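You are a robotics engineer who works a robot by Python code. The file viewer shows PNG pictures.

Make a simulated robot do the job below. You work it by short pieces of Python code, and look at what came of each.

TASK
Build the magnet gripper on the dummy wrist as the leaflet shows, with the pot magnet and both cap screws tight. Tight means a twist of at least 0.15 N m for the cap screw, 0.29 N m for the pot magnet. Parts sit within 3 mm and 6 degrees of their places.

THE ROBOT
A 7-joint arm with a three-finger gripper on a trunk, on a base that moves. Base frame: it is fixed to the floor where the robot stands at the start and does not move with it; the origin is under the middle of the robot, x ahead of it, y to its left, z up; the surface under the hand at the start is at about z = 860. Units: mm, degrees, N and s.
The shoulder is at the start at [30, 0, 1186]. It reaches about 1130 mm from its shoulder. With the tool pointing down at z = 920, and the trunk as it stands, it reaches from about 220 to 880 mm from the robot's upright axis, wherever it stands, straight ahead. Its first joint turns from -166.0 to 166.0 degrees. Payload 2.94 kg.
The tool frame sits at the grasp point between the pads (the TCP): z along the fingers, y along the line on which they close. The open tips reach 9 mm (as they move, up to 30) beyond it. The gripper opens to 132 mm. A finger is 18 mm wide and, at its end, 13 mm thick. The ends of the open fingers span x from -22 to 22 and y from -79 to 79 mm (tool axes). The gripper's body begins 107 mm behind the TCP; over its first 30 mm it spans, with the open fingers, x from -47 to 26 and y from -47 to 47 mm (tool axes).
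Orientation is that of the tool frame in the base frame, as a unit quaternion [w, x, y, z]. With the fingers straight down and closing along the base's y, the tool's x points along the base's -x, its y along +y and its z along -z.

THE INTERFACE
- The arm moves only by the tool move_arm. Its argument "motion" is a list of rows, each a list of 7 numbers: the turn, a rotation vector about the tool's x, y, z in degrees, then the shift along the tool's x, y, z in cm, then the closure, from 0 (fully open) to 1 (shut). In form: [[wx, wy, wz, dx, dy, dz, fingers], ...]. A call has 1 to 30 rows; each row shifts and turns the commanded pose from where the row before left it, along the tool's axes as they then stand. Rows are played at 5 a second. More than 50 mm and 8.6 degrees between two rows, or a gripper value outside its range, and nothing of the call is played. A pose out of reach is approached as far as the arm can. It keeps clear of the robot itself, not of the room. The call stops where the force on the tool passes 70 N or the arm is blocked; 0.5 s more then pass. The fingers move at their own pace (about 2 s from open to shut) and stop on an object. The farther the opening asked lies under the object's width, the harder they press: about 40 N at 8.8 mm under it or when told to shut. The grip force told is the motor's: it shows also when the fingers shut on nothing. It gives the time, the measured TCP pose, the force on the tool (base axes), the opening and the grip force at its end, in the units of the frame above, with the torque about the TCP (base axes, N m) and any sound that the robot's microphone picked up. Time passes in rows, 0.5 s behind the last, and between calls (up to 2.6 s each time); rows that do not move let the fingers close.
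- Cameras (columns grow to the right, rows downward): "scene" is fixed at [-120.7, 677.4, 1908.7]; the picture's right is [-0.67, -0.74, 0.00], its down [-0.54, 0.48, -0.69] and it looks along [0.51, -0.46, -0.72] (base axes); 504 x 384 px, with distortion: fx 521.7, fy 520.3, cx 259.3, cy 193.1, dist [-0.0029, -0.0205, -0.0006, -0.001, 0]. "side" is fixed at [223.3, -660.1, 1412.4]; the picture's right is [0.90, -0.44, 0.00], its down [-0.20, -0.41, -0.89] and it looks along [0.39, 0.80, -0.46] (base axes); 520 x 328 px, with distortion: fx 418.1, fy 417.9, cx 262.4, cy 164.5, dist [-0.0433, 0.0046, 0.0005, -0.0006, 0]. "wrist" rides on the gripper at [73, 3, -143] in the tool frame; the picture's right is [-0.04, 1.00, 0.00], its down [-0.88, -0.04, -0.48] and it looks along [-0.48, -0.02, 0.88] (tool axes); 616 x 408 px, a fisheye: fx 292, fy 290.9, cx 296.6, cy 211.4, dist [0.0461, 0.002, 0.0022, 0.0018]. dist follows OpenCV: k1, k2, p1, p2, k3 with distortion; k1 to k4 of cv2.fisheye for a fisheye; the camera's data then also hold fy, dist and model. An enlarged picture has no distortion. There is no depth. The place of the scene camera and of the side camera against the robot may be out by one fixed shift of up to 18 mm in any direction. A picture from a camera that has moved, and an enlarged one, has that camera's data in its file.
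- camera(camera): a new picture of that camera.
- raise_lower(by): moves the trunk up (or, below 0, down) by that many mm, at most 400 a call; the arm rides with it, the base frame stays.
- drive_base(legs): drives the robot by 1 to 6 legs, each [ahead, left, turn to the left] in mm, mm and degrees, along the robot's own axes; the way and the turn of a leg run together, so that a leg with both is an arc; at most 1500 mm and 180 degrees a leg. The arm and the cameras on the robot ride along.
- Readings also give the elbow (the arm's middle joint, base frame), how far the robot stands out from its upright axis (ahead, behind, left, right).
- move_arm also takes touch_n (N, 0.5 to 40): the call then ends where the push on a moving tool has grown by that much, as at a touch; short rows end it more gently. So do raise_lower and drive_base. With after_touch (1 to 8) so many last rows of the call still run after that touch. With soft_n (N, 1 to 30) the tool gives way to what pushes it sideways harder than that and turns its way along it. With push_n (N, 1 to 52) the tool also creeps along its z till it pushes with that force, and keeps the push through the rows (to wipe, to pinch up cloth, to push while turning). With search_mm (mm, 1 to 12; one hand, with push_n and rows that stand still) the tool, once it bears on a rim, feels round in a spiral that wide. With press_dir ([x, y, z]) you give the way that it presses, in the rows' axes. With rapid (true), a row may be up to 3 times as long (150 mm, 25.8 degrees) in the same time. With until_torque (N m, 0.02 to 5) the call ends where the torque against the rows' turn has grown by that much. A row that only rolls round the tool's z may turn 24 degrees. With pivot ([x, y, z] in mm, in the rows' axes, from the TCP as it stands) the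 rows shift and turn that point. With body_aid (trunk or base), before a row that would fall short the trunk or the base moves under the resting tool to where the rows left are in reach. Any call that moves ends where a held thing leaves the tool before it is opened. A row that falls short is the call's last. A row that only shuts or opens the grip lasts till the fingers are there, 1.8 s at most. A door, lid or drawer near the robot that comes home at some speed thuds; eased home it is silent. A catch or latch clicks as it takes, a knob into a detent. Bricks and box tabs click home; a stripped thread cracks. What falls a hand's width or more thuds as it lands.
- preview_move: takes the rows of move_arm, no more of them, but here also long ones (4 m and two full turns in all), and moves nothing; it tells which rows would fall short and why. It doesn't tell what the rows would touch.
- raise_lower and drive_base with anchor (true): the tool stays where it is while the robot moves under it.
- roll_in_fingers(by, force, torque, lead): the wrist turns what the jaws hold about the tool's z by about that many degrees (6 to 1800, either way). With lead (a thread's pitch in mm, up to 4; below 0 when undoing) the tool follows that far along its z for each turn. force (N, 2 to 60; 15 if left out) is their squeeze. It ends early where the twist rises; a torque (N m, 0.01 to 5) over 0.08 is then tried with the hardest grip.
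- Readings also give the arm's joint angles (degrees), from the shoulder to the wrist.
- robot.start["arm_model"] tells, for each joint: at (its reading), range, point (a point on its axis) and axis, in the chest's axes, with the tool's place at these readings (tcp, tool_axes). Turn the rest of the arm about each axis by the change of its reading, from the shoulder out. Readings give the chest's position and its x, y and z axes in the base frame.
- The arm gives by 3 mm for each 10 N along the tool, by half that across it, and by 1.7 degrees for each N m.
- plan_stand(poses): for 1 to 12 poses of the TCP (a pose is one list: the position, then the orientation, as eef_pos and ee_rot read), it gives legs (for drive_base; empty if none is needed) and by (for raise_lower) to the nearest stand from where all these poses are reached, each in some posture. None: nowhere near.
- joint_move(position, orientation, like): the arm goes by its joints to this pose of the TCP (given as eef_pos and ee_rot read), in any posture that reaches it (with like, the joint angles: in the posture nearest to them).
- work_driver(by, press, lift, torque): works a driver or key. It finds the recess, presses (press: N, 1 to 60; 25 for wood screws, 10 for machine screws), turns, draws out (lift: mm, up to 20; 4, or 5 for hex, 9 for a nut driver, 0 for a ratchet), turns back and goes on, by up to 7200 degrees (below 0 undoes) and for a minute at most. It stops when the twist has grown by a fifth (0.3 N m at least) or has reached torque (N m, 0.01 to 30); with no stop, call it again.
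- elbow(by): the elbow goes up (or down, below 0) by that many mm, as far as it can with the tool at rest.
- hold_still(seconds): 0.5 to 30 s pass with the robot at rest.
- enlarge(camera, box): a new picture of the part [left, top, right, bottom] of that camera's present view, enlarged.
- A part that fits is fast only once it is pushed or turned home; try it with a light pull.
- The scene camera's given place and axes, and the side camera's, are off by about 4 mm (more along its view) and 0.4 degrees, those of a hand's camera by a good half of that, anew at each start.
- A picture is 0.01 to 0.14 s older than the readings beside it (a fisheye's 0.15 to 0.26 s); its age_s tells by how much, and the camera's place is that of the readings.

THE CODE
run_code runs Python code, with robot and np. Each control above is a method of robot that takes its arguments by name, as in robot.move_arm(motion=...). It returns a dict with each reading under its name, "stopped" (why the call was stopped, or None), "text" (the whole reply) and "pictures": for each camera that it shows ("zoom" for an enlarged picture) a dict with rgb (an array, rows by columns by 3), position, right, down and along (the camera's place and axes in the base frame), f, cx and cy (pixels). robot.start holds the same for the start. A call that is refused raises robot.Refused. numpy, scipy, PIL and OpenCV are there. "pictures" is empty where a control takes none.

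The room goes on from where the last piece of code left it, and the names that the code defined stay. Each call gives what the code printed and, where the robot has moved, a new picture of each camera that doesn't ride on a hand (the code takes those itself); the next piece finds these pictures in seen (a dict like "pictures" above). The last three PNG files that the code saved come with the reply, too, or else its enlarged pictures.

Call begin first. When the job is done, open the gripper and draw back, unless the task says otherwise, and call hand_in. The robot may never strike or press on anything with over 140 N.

Request:
begin()

```text
The code runs in /workdir/runs/start0.
time_s: 0.0
eef_pos: [497.4, -26.1, 1176.0]
ee_rot: [-0.001, 0.0, 1.0, 0.0]
force: [0.1, -0.7, 0.5]
torque: [0.02, 0.03, -0.02]
grip_width: 132.0
finger_force: 0.0
joint angles: [3.5, -2.6, 16.8, 105.6, 0.0, 60.0, -3.4]
elbow: [114.9, -5.9, 1617.2]
trunk travel left (down, up): [-250.0, 290.0]
robot x, y, heading: [-2.7, -0.5, 0.0]
stands out: [548.0, 270.0, 276.0, 270.0]
chest position: [3.7, 0.6, 1185.9]
chest axes: [[1.0, 0.0, -0.0033], [0.0, 1.0, -0.0008], [0.0033, 0.0008, 1.0]]
at 0 s; pictures: scene, side
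```

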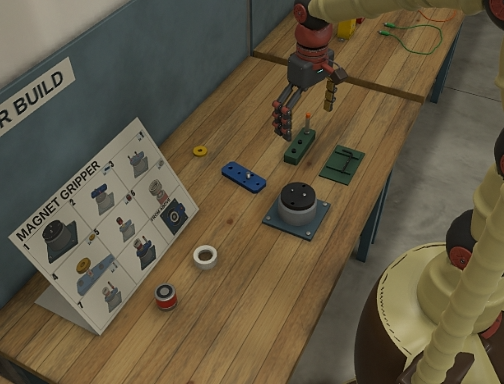

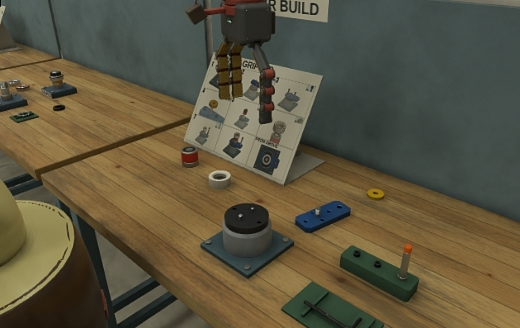

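```python
from PIL import Image
import cv2
def save(p,name,scale=1):
    im=Image.fromarray(np.asarray(p['rgb']).astype(np.uint8))
    if scale!=1: im=im.resize((int(im.width*scale),int(im.height*scale)),Image.LANCZOS)
    im.save(name)
print(robot.start.keys())
print(robot.start['arm_model'])
r=robot.enlarge(camera='scene',box=[0,110,210,340]); save(r['pictures']['zoom'],'a.png'); print(r['text'], r['pictures']['zoom']['rgb'].shape)
r=robot.enlarge(camera='side',box=[175,45,335,190]); save(r['pictures']['zoom'],'b.png')
r=robot.camera(camera='wrist'); save(r['pictures']['wrist'],'c.png',2)
print({k:v for k,v in r['pictures']['wrist'].items() if k!='rgb'})
```

```text
dict_keys(['stopped', 'text', 'time_s', 'eef_pos', 'ee_rot', 'force', 'torque', 'grip_width', 'finger_force', 'joint angles', 'elbow', 'trunk travel left (down, up)', 'robot x, y, heading', 'stands out', 'chest position', 'chest axes', 'pictures', 'arm_model'])
{'at': [3.45, -2.59, 16.84, 105.64, 0.01, 59.97, -3.45], 'range': [[-164.0, 164.0], [-84.0, 118.0], [-26.0, 95.0], [2.0, 147.0], [-164.0, 164.0], [-115.0, 115.0], [-172.0, 172.0]], 'point': [[26.6, -0.8, -176.8], [26.0, -0.9, 1.2], [15.2, -0.5, 224.5], [109.7, -6.4, 431.3], [244.8, -14.5, 401.9], [488.2, -29.0, 262.8], [488.6, -29.0, 192.8]], 'axis': [[0.0033, 0.0008, -1.0], [0.0602, 0.9982, 0.001], [0.0602, 0.9982, 0.001], [0.0602, 0.9982, 0.001], [0.867, -0.0518, -0.4956], [0.0602, 0.9982, 0.0011], [0.0056, 0.0007, -1.0]], 'slides': [False, False, False, False, False, False, False], 'tcp': [489.7, -28.9, -5.2], 'tool_axes': [[-1.0, 0.0001, -0.0056], [0.0001, 1.0, 0.0007], [0.0056, 0.0007, -1.0]]}
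1.66 times; it has an f, cx and cy of its own (383, 504, 3)
{'position': array([ 424.2,  -24.4, 1319.8]), 'right': array([4.320e-02, 9.991e-01, 5.000e-04]), 'down': array([ 0.8795, -0.0383,  0.4744]), 'along': array([ 0.4739, -0.02  , -0.8803]), 'f': 292.0, 'cx': 296.6, 'cy': 211.4, 'fy': 290.9, 'dist': array([0.0461, 0.002 , 0.0022, 0.0018]), 'model': 'fisheye', 'age_s': 0.26}
at 0 s; pictures: a.png, b.png, c.png
```

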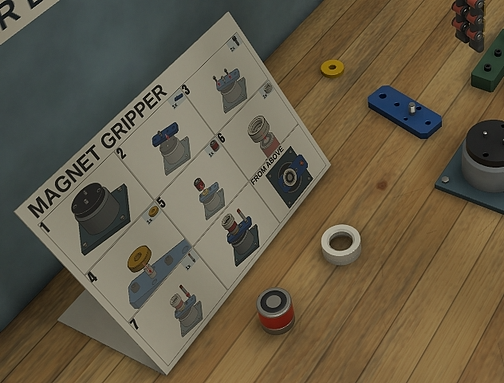

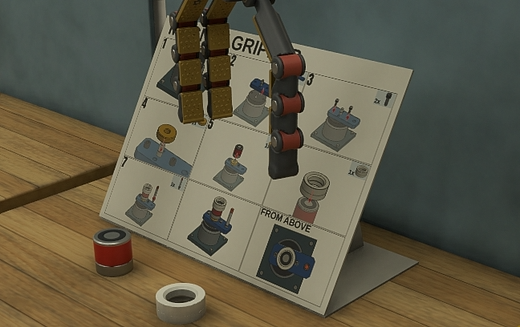

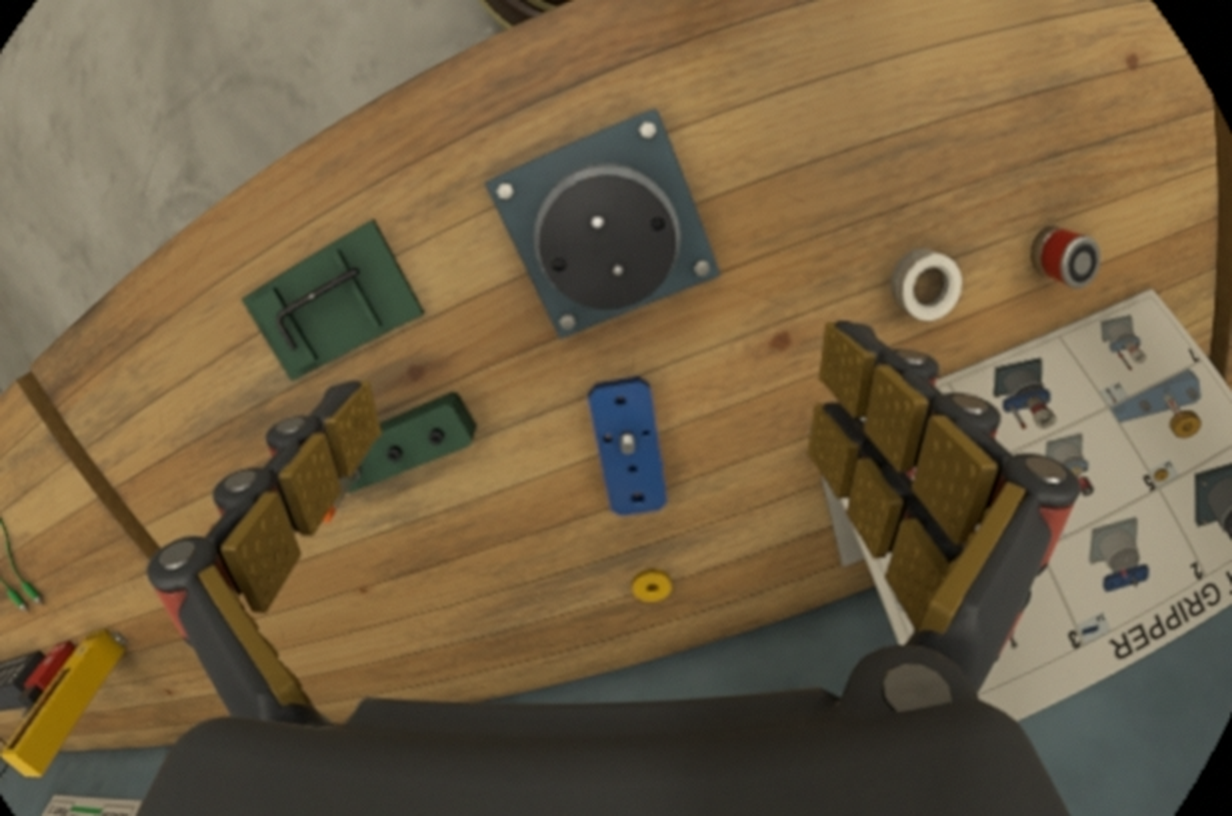

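```python
def zoom(cam,box,name=None,scale=2):
    r=robot.enlarge(camera=cam,box=[int(round(b)) for b in box]); p=r['pictures']['zoom']
    if name: save(p,name,scale)
    return p
zoom('scene',[20,175,115,270],'a.png')
zoom('scene',[100,130,195,225],'b.png')
zoom('scene',[55,235,160,330],'c.png')
```

```text
at 0 s; pictures: a.png, b.png, c.png
```

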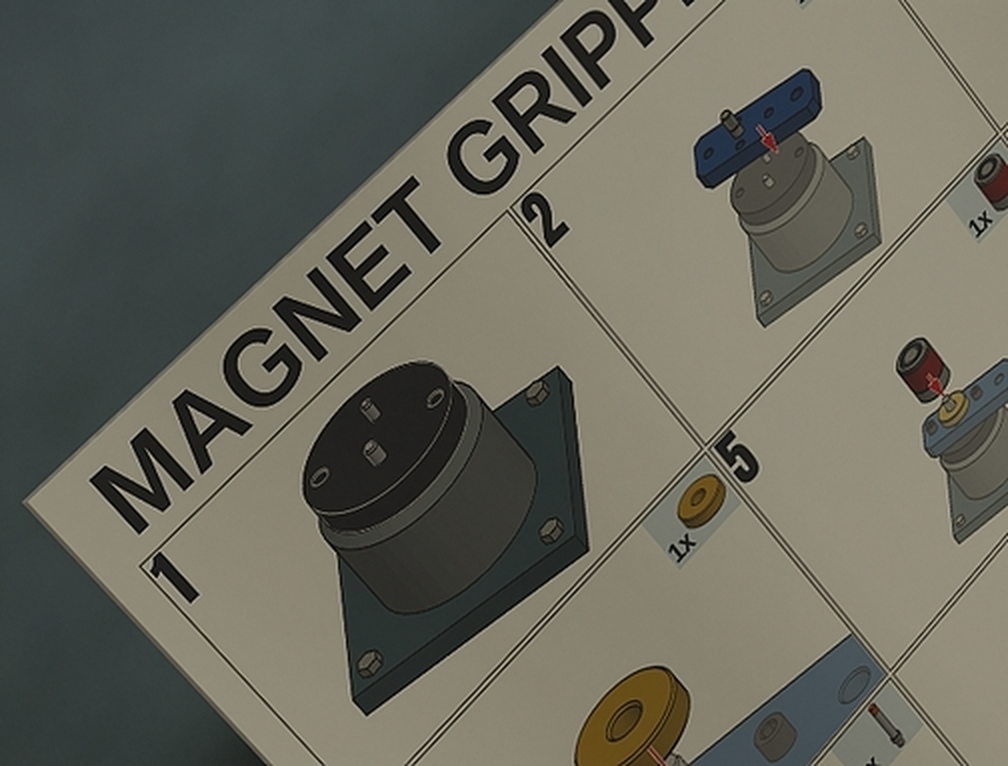

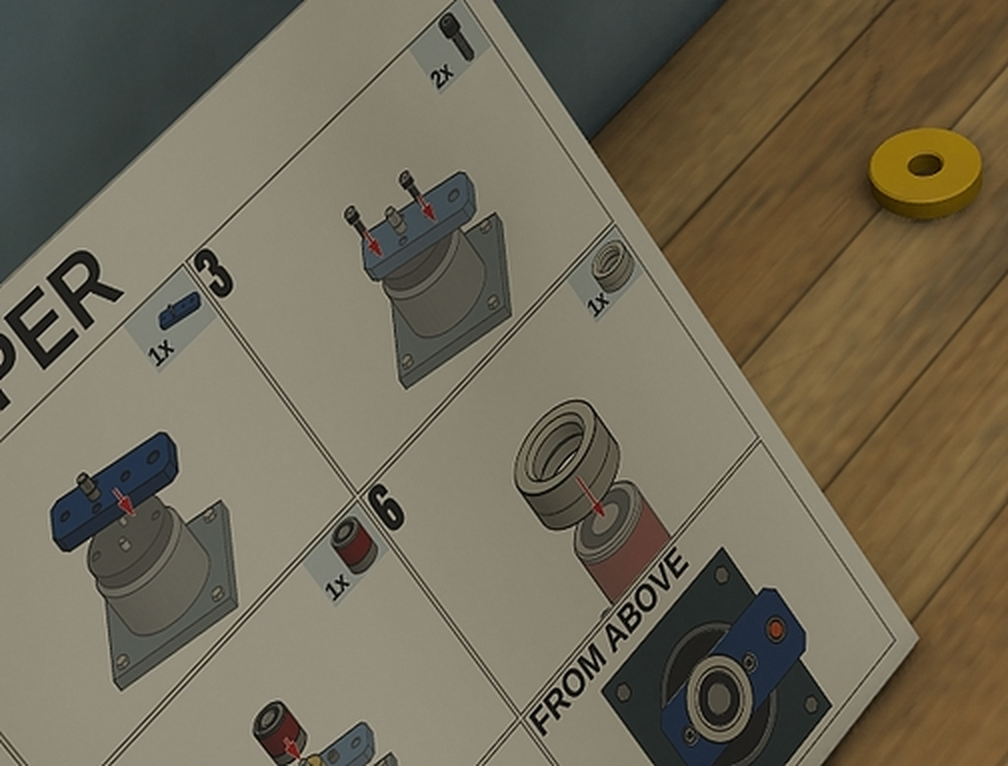

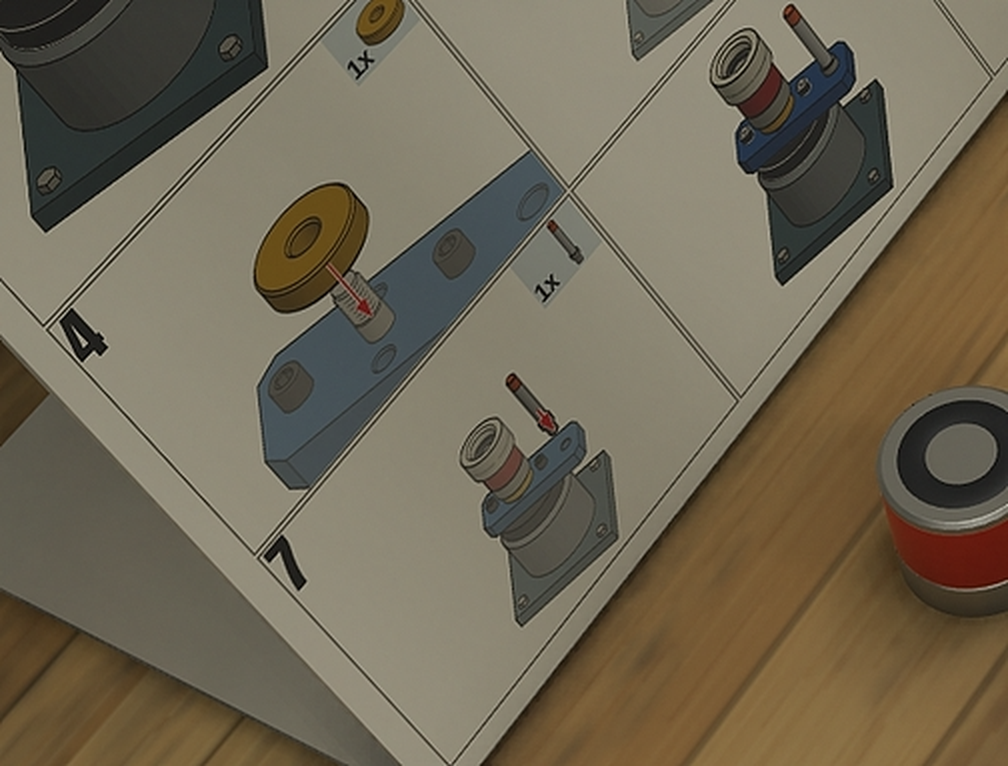

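```python
zoom('side',[235,115,305,185],'a.png')
zoom('side',[185,90,265,160],'b.png')
zoom('side',[250,70,320,145],'c.png')
```

```text
at 0 s; pictures: a.png, b.png, c.png
```

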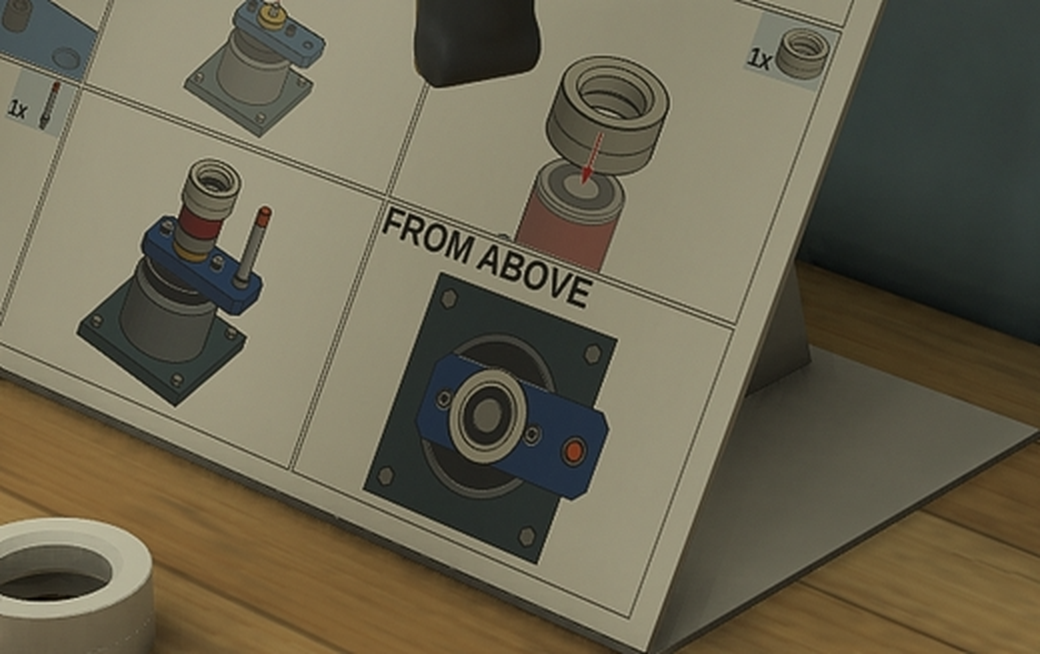

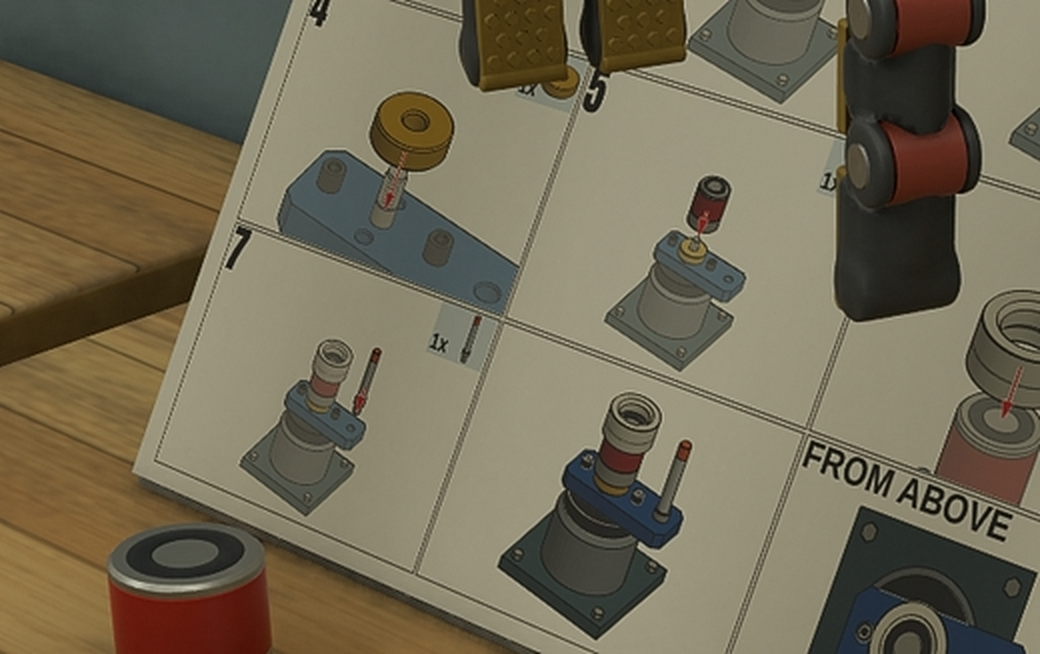

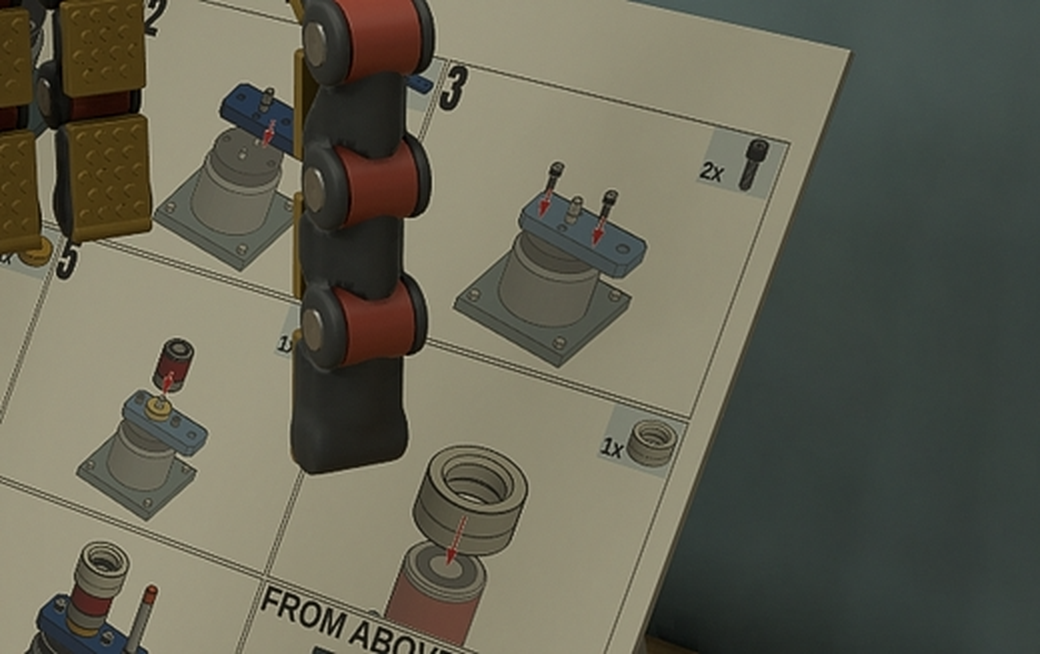

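```python
zoom('side',[195,190,305,280],'a.png')
zoom('side',[285,180,395,240],'b.png')
zoom('side',[275,235,425,328],'c.png')
```

```text
at 0 s; pictures: a.png, b.png, c.png
```

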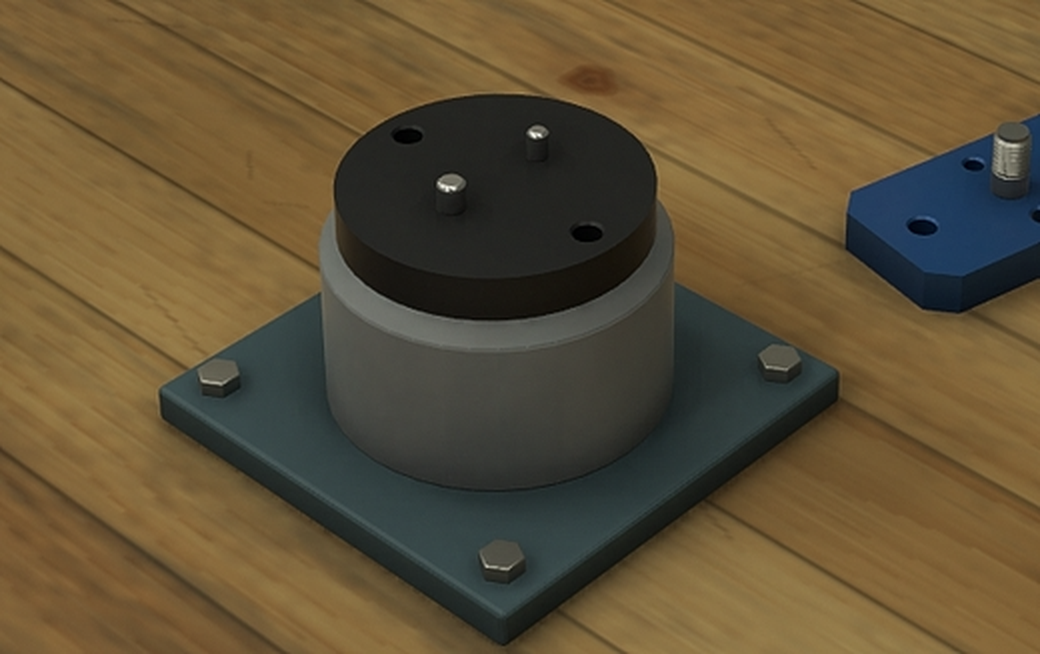

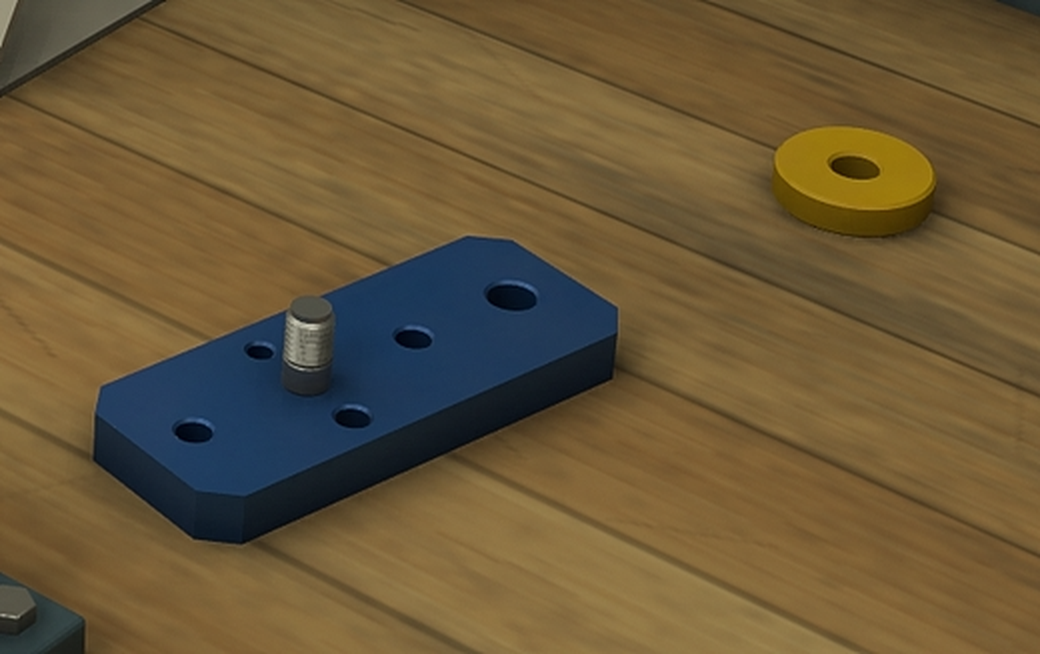

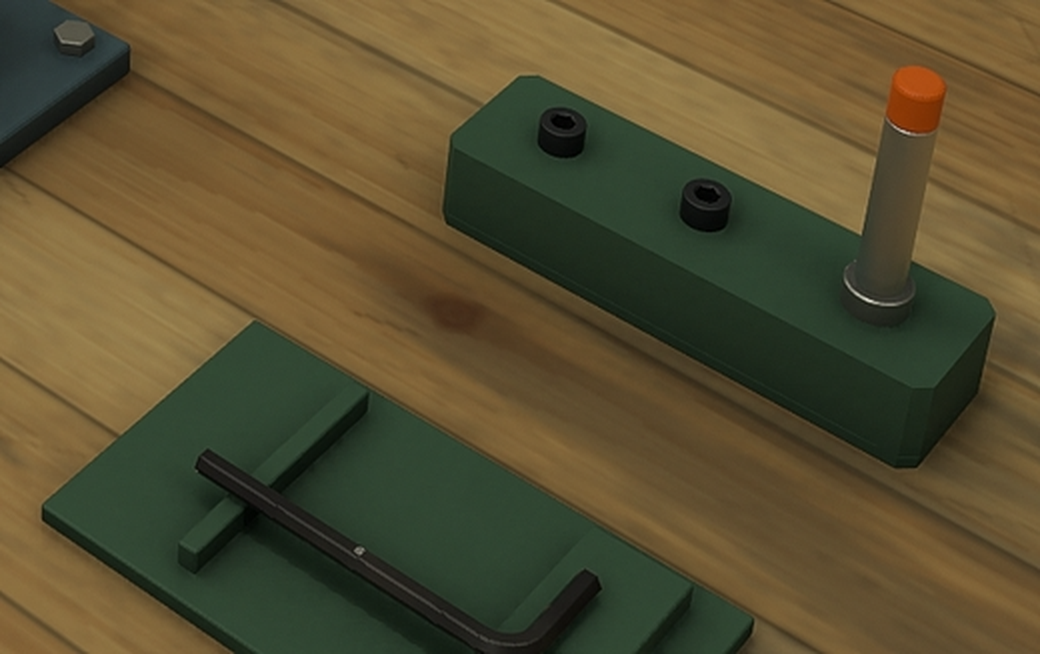

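```python
zoom('wrist',[235,50,365,175],'a.png')
zoom('wrist',[270,180,360,305],'b.png')
zoom('wrist',[115,100,245,255],'c.png')
```

```text
at 0 s; pictures: a.png, b.png, c.png
```

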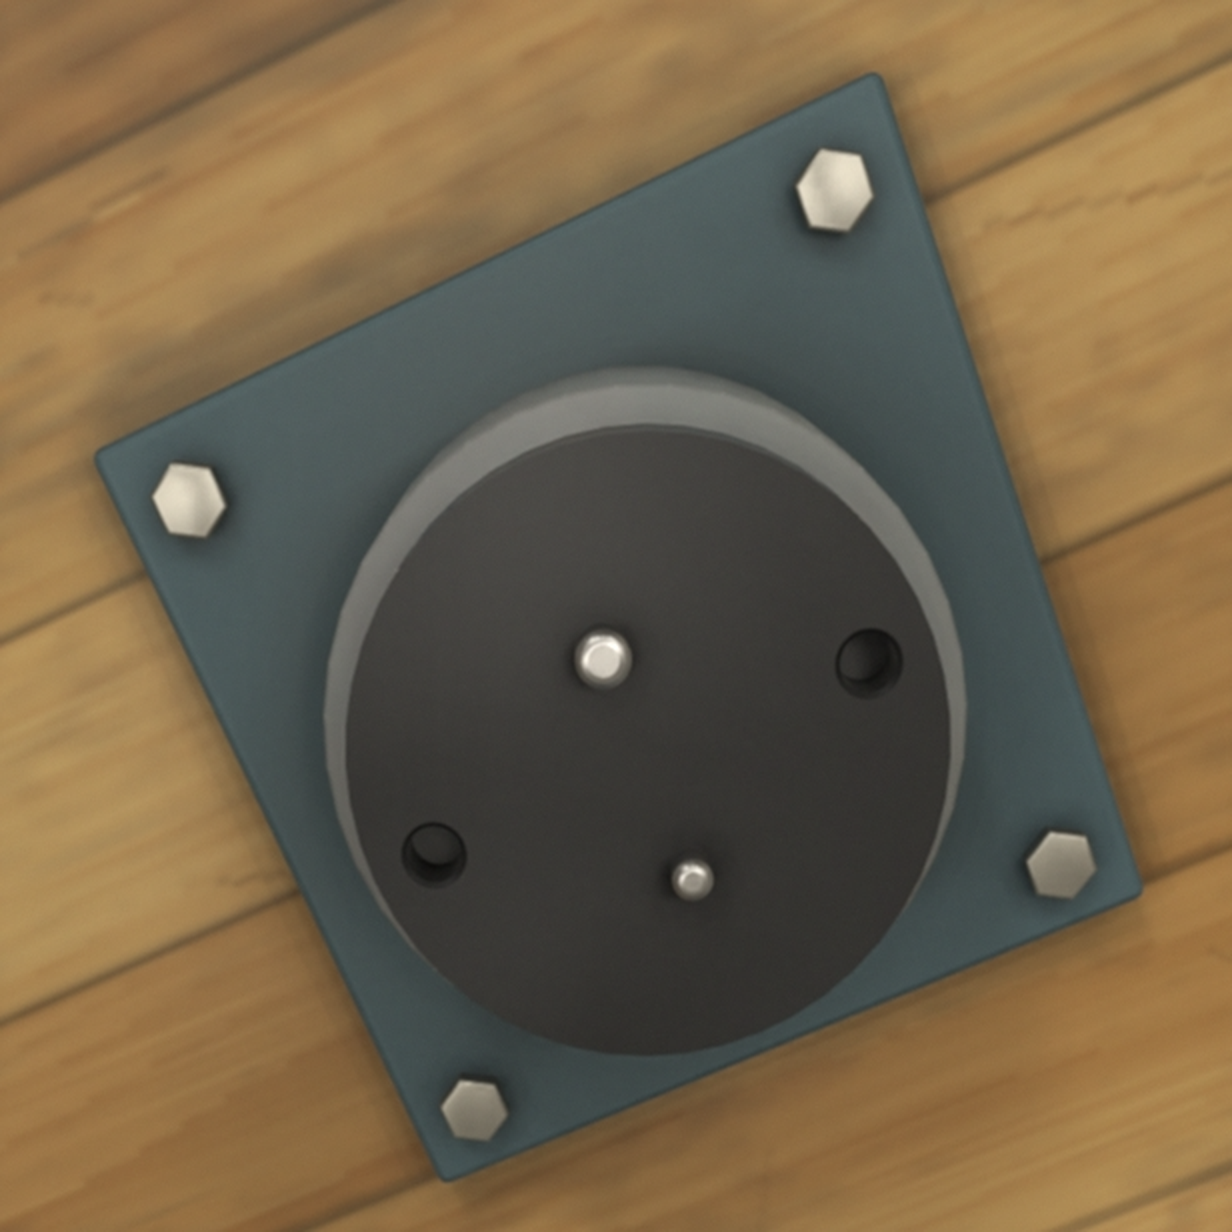

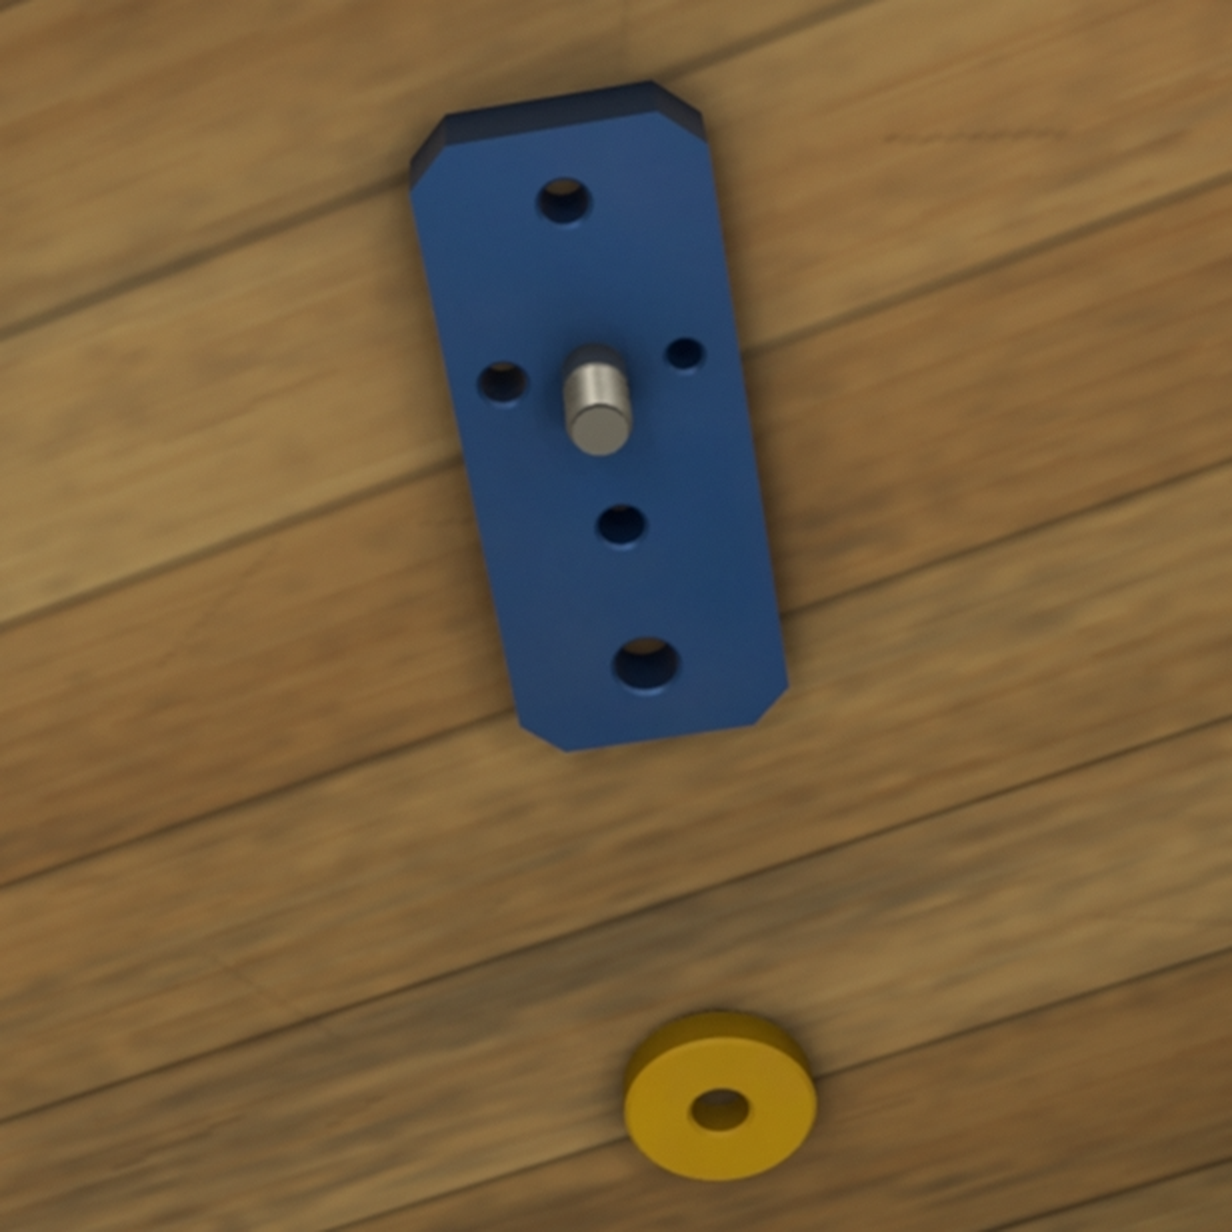

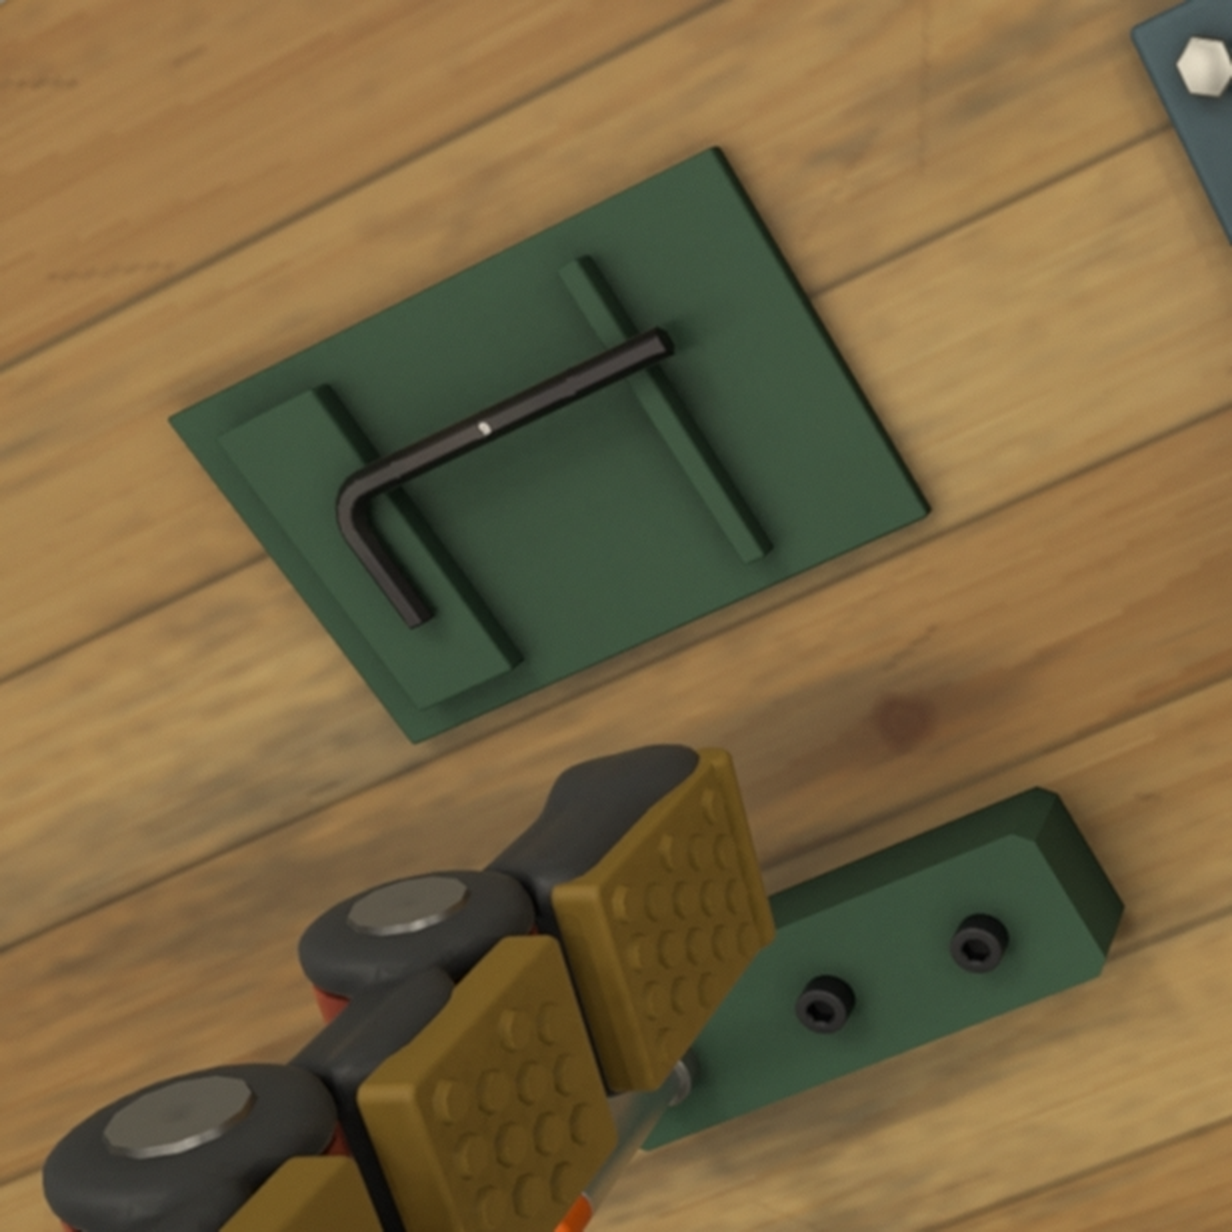

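```python
from scipy.spatial.transform import Rotation as Rot
np.set_printoptions(precision=2,suppress=True,linewidth=160)
def q2R(q): return Rot.from_quat([q[1],q[2],q[3],q[0]]).as_matrix()
def R2q(R):
    x,y,z,w=Rot.from_matrix(R).as_quat(); return [w,x,y,z]
def ray(p,u,v):
    x=(u-p['cx'])/p['f']; y=(v-p['cy'])/p.get('fy',p['f'])
    if 'dist' in p and p['dist'] is not None and np.any(p['dist']):
        pt=np.array([[[x,y]]],float)
        if p.get('model')=='fisheye': x,y=cv2.fisheye.undistortPoints(pt,np.eye(3),np.array(p['dist'],float))[0,0]
        else: x,y=cv2.undistortPoints(pt,np.eye(3),np.array(p['dist'],float))[0,0]
    d=np.array(p['right'])*x+np.array(p['down'])*y+np.array(p['along'])
    return np.array(p['position'],float),d/np.linalg.norm(d)
def onz(p,u,v,z):
    o,d=ray(p,u,v); return o+d*(z-o[2])/d[2]
def proj(p,X):
    d=np.array(X,float)-p['position']; c=np.array([d@p['right'],d@p['down'],d@p['along']])
    if 'dist' in p and p['dist'] is not None and np.any(p['dist']):
        K=np.array([[p['f'],0,p['cx']],[0,p.get('fy',p['f']),p['cy']],[0,0,1]])
        if p.get('model')=='fisheye': return cv2.fisheye.projectPoints(c.reshape(1,1,3),np.zeros(3),np.zeros(3),K,np.array(p['dist'],float))[0][0,0]
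        return cv2.projectPoints(c.reshape(1,1,3),np.zeros(3),np.zeros(3),K,np.array(p['dist'],float))[0][0,0]
    return np.array([p['cx']+p['f']*c[0]/c[2],p['cy']+p.get('fy',p['f'])*c[1]/c[2]])
def tri(rays):
    A=np.zeros((3,3));b=np.zeros(3)
    for o,d in rays:
        M=np.eye(3)-np.outer(d,d);A+=M;b+=M@o
    X=np.linalg.solve(A,b)
    return X,[float(np.linalg.norm(np.cross(X-o,d))) for o,d in rays]
def h(u): return (u+0.5)/2-0.5
wa=zoom('wrist',[235,50,365,175]); wb=zoom('wrist',[270,180,360,305]); wc=zoom('wrist',[115,100,245,255])
sa=zoom('side',[195,190,305,280]); sb=zoom('side',[285,180,395,240]); sc=zoom('side',[275,235,425,328])
print({k:v for k,v in wa.items() if k!='rgb'})
def T(n,p1,a,p2,b):
    X,e=tri([ray(p1,h(a[0]),h(a[1])),ray(p2,h(b[0]),h(b[1]))]); print(n,X,np.round(e,1)); return X
T('bigpin',wa,(603,660),sa,(451,180)); T('smallpin',wa,(692,881),sa,(537,130))
T('hole+y',wa,(869,663),sa,(407,135)); T('hole-y',wa,(434,855),sa,(586,232))
T('bolt',wa,(189,500),sa,(502,555));T('bolt',wa,(835,190),sa,(219,372));T('bolt',wa,(474,1109),sa,(779,357))
T('p_h1',wb,(565,201),sb,(194,430));T('p_h2',wb,(621,527),sb,(413,337));T('p_h3',wb,(646,666),sb,(512,295));T('p_big',wb,(503,383),sb,(351,415));T('p_small',wb,(685,355),sb,(260,350));T('stud',wb,(600,430),sb,(310,308))
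T('washer',wb,(720,1110),sb,(854,167))
T('scr1',wc,(977,948),sc,(562,121));T('scr2',wc,(823,1009),sc,(706,194));T('keydot',wc,(485,428),sc,(359,550))
zoom('wrist',[435,100,560,175],'a.png')
zoom('side',[172,138,242,198],'b.png')
zoom('scene',[145,235,225,315],'c.png')
```

```text
{'position': array([ 424.2,  -24.4, 1319.8]), 'right': array([0.04, 1.  , 0.  ]), 'down': array([ 0.88, -0.04,  0.47]), 'along': array([ 0.47, -0.02, -0.88]), 'f': 1239.9, 'cx': 291.2, 'cy': 770.1, 'age_s': 0.26}
bigpin [482.99 -24.11 946.05] [1.1 1.1]
smallpin [514.76 -11.91 945.96] [0.7 0.7]
hole+y [486.3   15.17 936.5 ] [0.8 0.8]
hole-y [511.27 -50.87 937.17] [0.8 0.8]
bolt [466.1  -92.01 874.12] [1.5 1.5]
bolt [425.35  15.29 873.28] [1.5 1.5]
bolt [572.37 -51.05 874.85] [0.8 0.8]
p_h1 [645.75  -9.98 872.3 ] [0.6 0.6]
p_h2 [714.77  -0.56 873.28] [0.1 0.1]
p_h3 [747.39   4.   873.59] [0.1 0.1]
p_big [682.16 -22.28 873.41] [0.2 0.2]
p_small [678.06  11.73 872.61] [0.2 0.2]
stud [680.28  -5.24 894.37] [0. 0.]
washer [868.84  19.64 870.57] [0.6 0.6]
scr1 [ 662.66 -169.49  895.01] [0.9 0.9]
scr2 [ 678.68 -211.41  895.02] [1. 1.]
keydot [ 533.44 -262.16  879.34] [1.5 1.5]
at 0 s; pictures: a.png, b.png, c.png
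```

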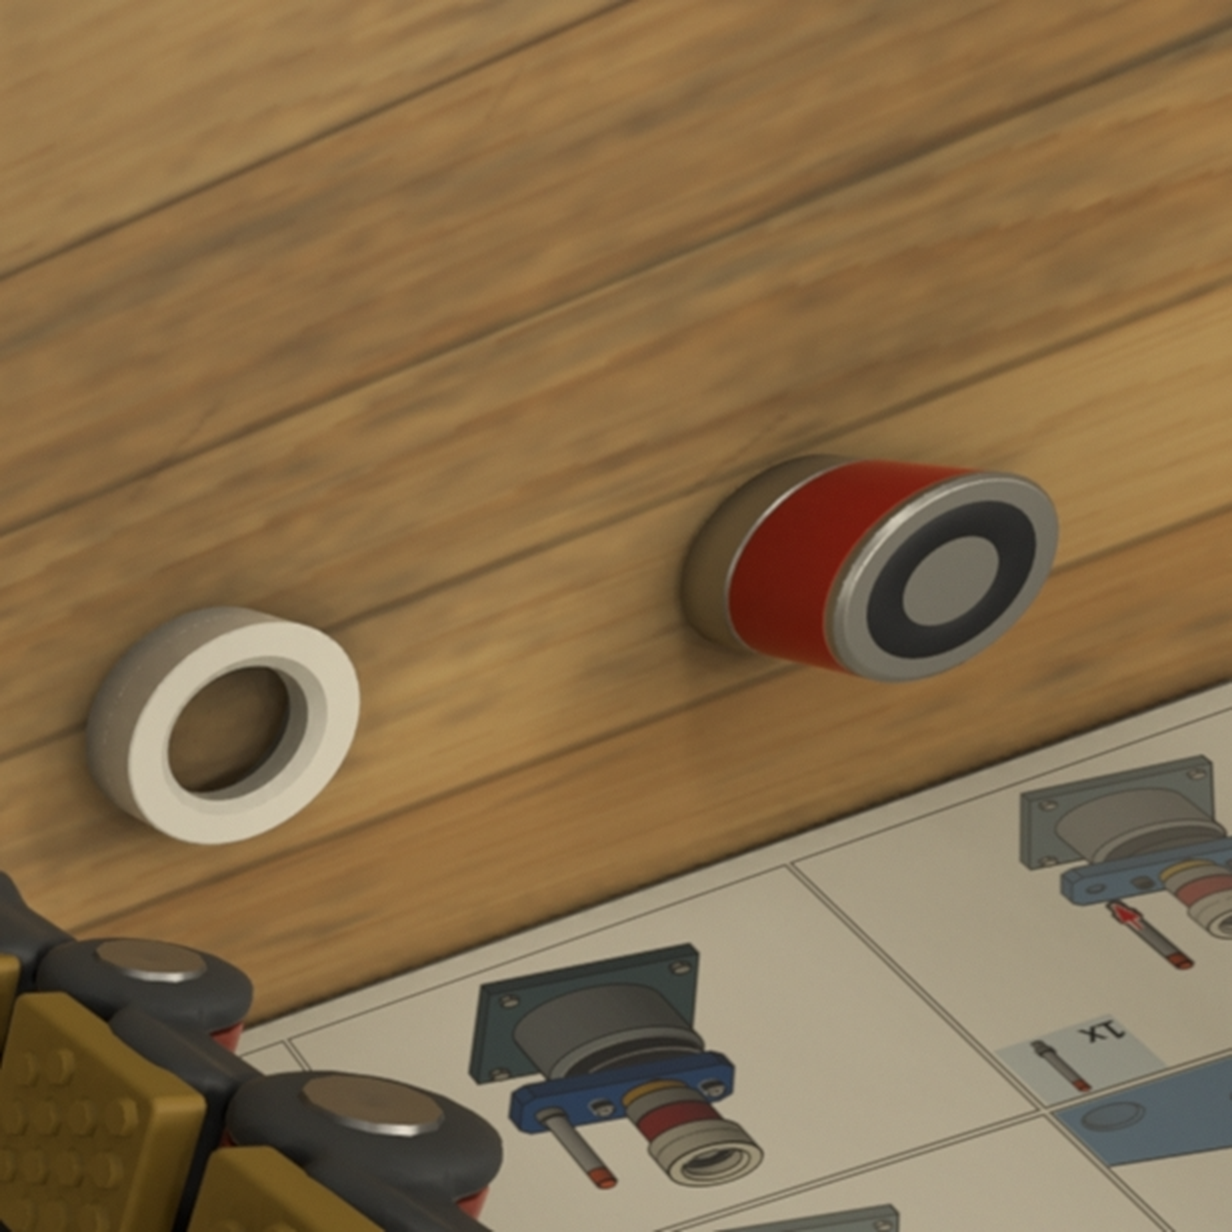

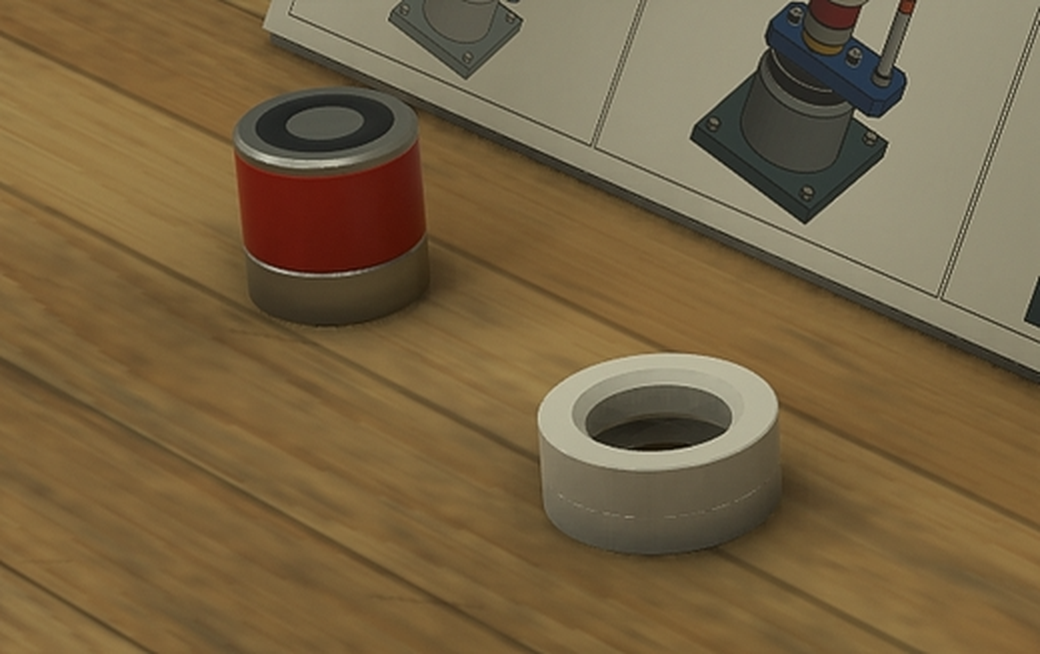

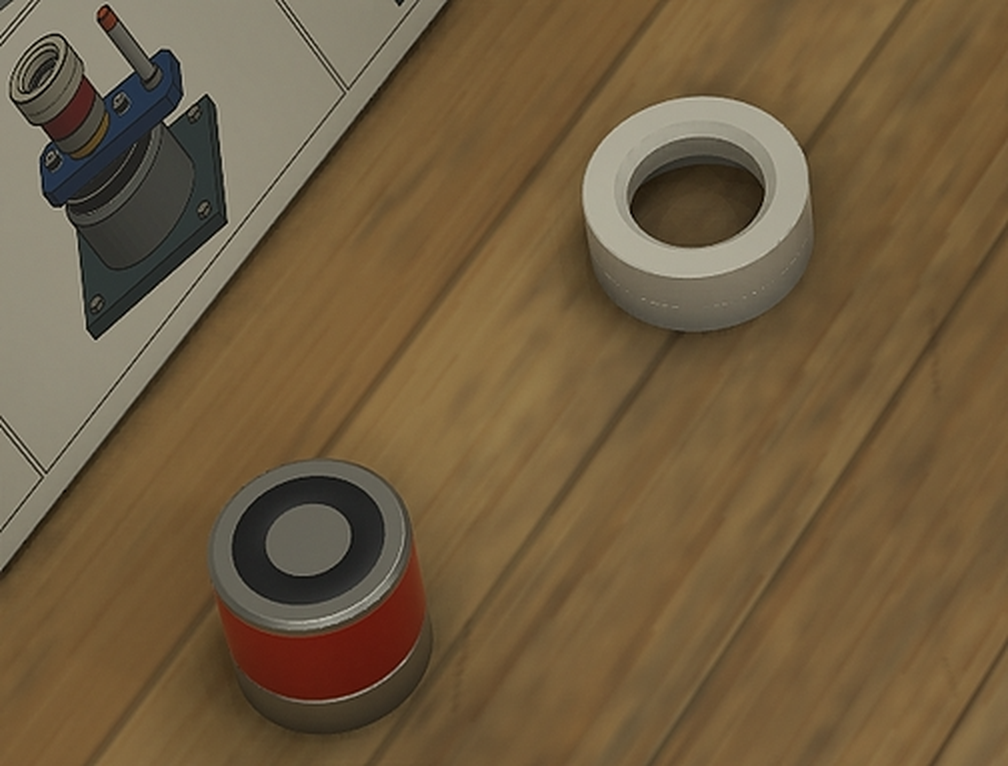

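```python
R0=np.diag([-1.,1,-1])
def Ry(yaw): return Rot.from_euler('z',yaw,degrees=True).as_matrix()@R0
S={'r':robot.start,'g':0.0}
def upd(r,show=True):
    S['r']=r
    if show: st()
    return r
def P(): return np.array(S['r']['eef_pos'],float)
def RR(): return q2R(S['r']['ee_rot'])
def yawof(R):
    M=R@R0.T; return np.degrees(np.arctan2(M[1,0]-M[0,1],M[0,0]+M[1,1]))
def st():
    r=S['r']; R=RR()
    print('t',r['time_s'],'pos',P(),'yaw %.2f'%yawof(R),'tilt',np.degrees(R[:2,2]),'F',r['force'],'T',r['torque'],'w',r['grip_width'],'ff',r['finger_force'],'j7',r['joint angles'][6],'STOP: '+str(r['stopped']) if r['stopped'] else '')
def rows_to(p0,R0_,p1,R1,g,step=30,astep=8,n=None):
    dp=np.array(p1,float)-p0; rv=Rot.from_matrix(R0_.T@R1).as_rotvec()
    if n is None: n=int(max(1,np.ceil(np.linalg.norm(dp)/step),np.ceil(np.degrees(np.linalg.norm(rv))/astep)))
    rows=[];R=R0_.copy()
    for i in range(n):
        d=R.T@dp/n
        rows.append([*map(float,np.degrees(rv/n)),*map(float,d/10),float(g)])
        R=R@Rot.from_rotvec(rv/n).as_matrix()
    return rows
def go(p,R=None,g=None,step=30,astep=8,show=True,hold=1,**kw):
    if g is None: g=S['g']
    S['g']=g
    if R is None: R=S.get('R',RR())
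    elif np.isscalar(R): R=Ry(R)
    S['R']=R
    rows=rows_to(P(),RR(),p,R,g,step,astep)
    if not kw: rows+= [[0,0,0,0,0,0,float(g)]]*hold
    while rows:
        r=robot.move_arm(motion=rows[:30],**kw); rows=rows[30:]
        upd(r,False)
        if r['stopped']: break
    if show: st()
    return r
def grip(g,n=2,show=True):
    S['g']=g
    return upd(robot.move_arm(motion=[[0,0,0,0,0,0,float(g)]]*n),show)
r=grip(0.5); print(r['text'])
r=grip(0.8); 
r=grip(0.9); 
z1=zoom('side',[205,40,295,150],'a.png')
z2=zoom('wrist',[230,130,380,280],'b.png',1.5)
z3=zoom('scene',[270,80,350,160],'c.png')
```

```text
t 2.3 pos [ 497.   -26.9 1178.2] yaw 0.00 tilt [-0.11 -0.11] F [0.7, -0.3, -0.1] T [-0.01, -0.01, 0.04] w 65.7 ff 0.0 j7 -3.5 
time_s: 2.3
eef_pos: [497.0, -26.9, 1178.2]
ee_rot: [-0.001, 0.0, 1.0, -0.001]
force: [0.7, -0.3, -0.1]
mean force: [-0.01, 0.01, -0.08]
torque: [-0.01, -0.01, 0.04]
grip_width: 65.7
finger_force: 0.0
joint angles: [3.6, -2.8, 16.8, 105.7, 0.0, 60.3, -3.5]
elbow: [112.8, -8.0, 1616.7]
joints allow a turn about the tool's z of: [170.0, -170.0]
trunk travel left (down, up): [-250.0, 290.0]
robot x, y, heading: [-2.7, -0.5, 0.0]
stands out: [547.0, 270.0, 275.0, 270.0]
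chest position: [3.4, 0.6, 1185.9]
chest axes: [[1.0, 0.0, -0.0032], [0.0, 1.0, -0.0007], [0.0032, 0.0007, 1.0]]
t 3.5 pos [ 496.5  -28.3 1177.6] yaw 0.00 tilt [-0.23 -0.11] F [-0.8, 0.4, -0.6] T [-0.01, 0.01, -0.01] w 26.4 ff 0.1 j7 -3.5 
t 4.5 pos [ 496.1  -28.1 1177.6] yaw 0.00 tilt [-0.23 -0.11] F [-0.1, -0.4, 1.3] T [-0.02, 0.0, 0.0] w 13.7 ff 0.1 j7 -3.4
at 4 s; pictures: scene, side, a.png, b.png, c.png
```

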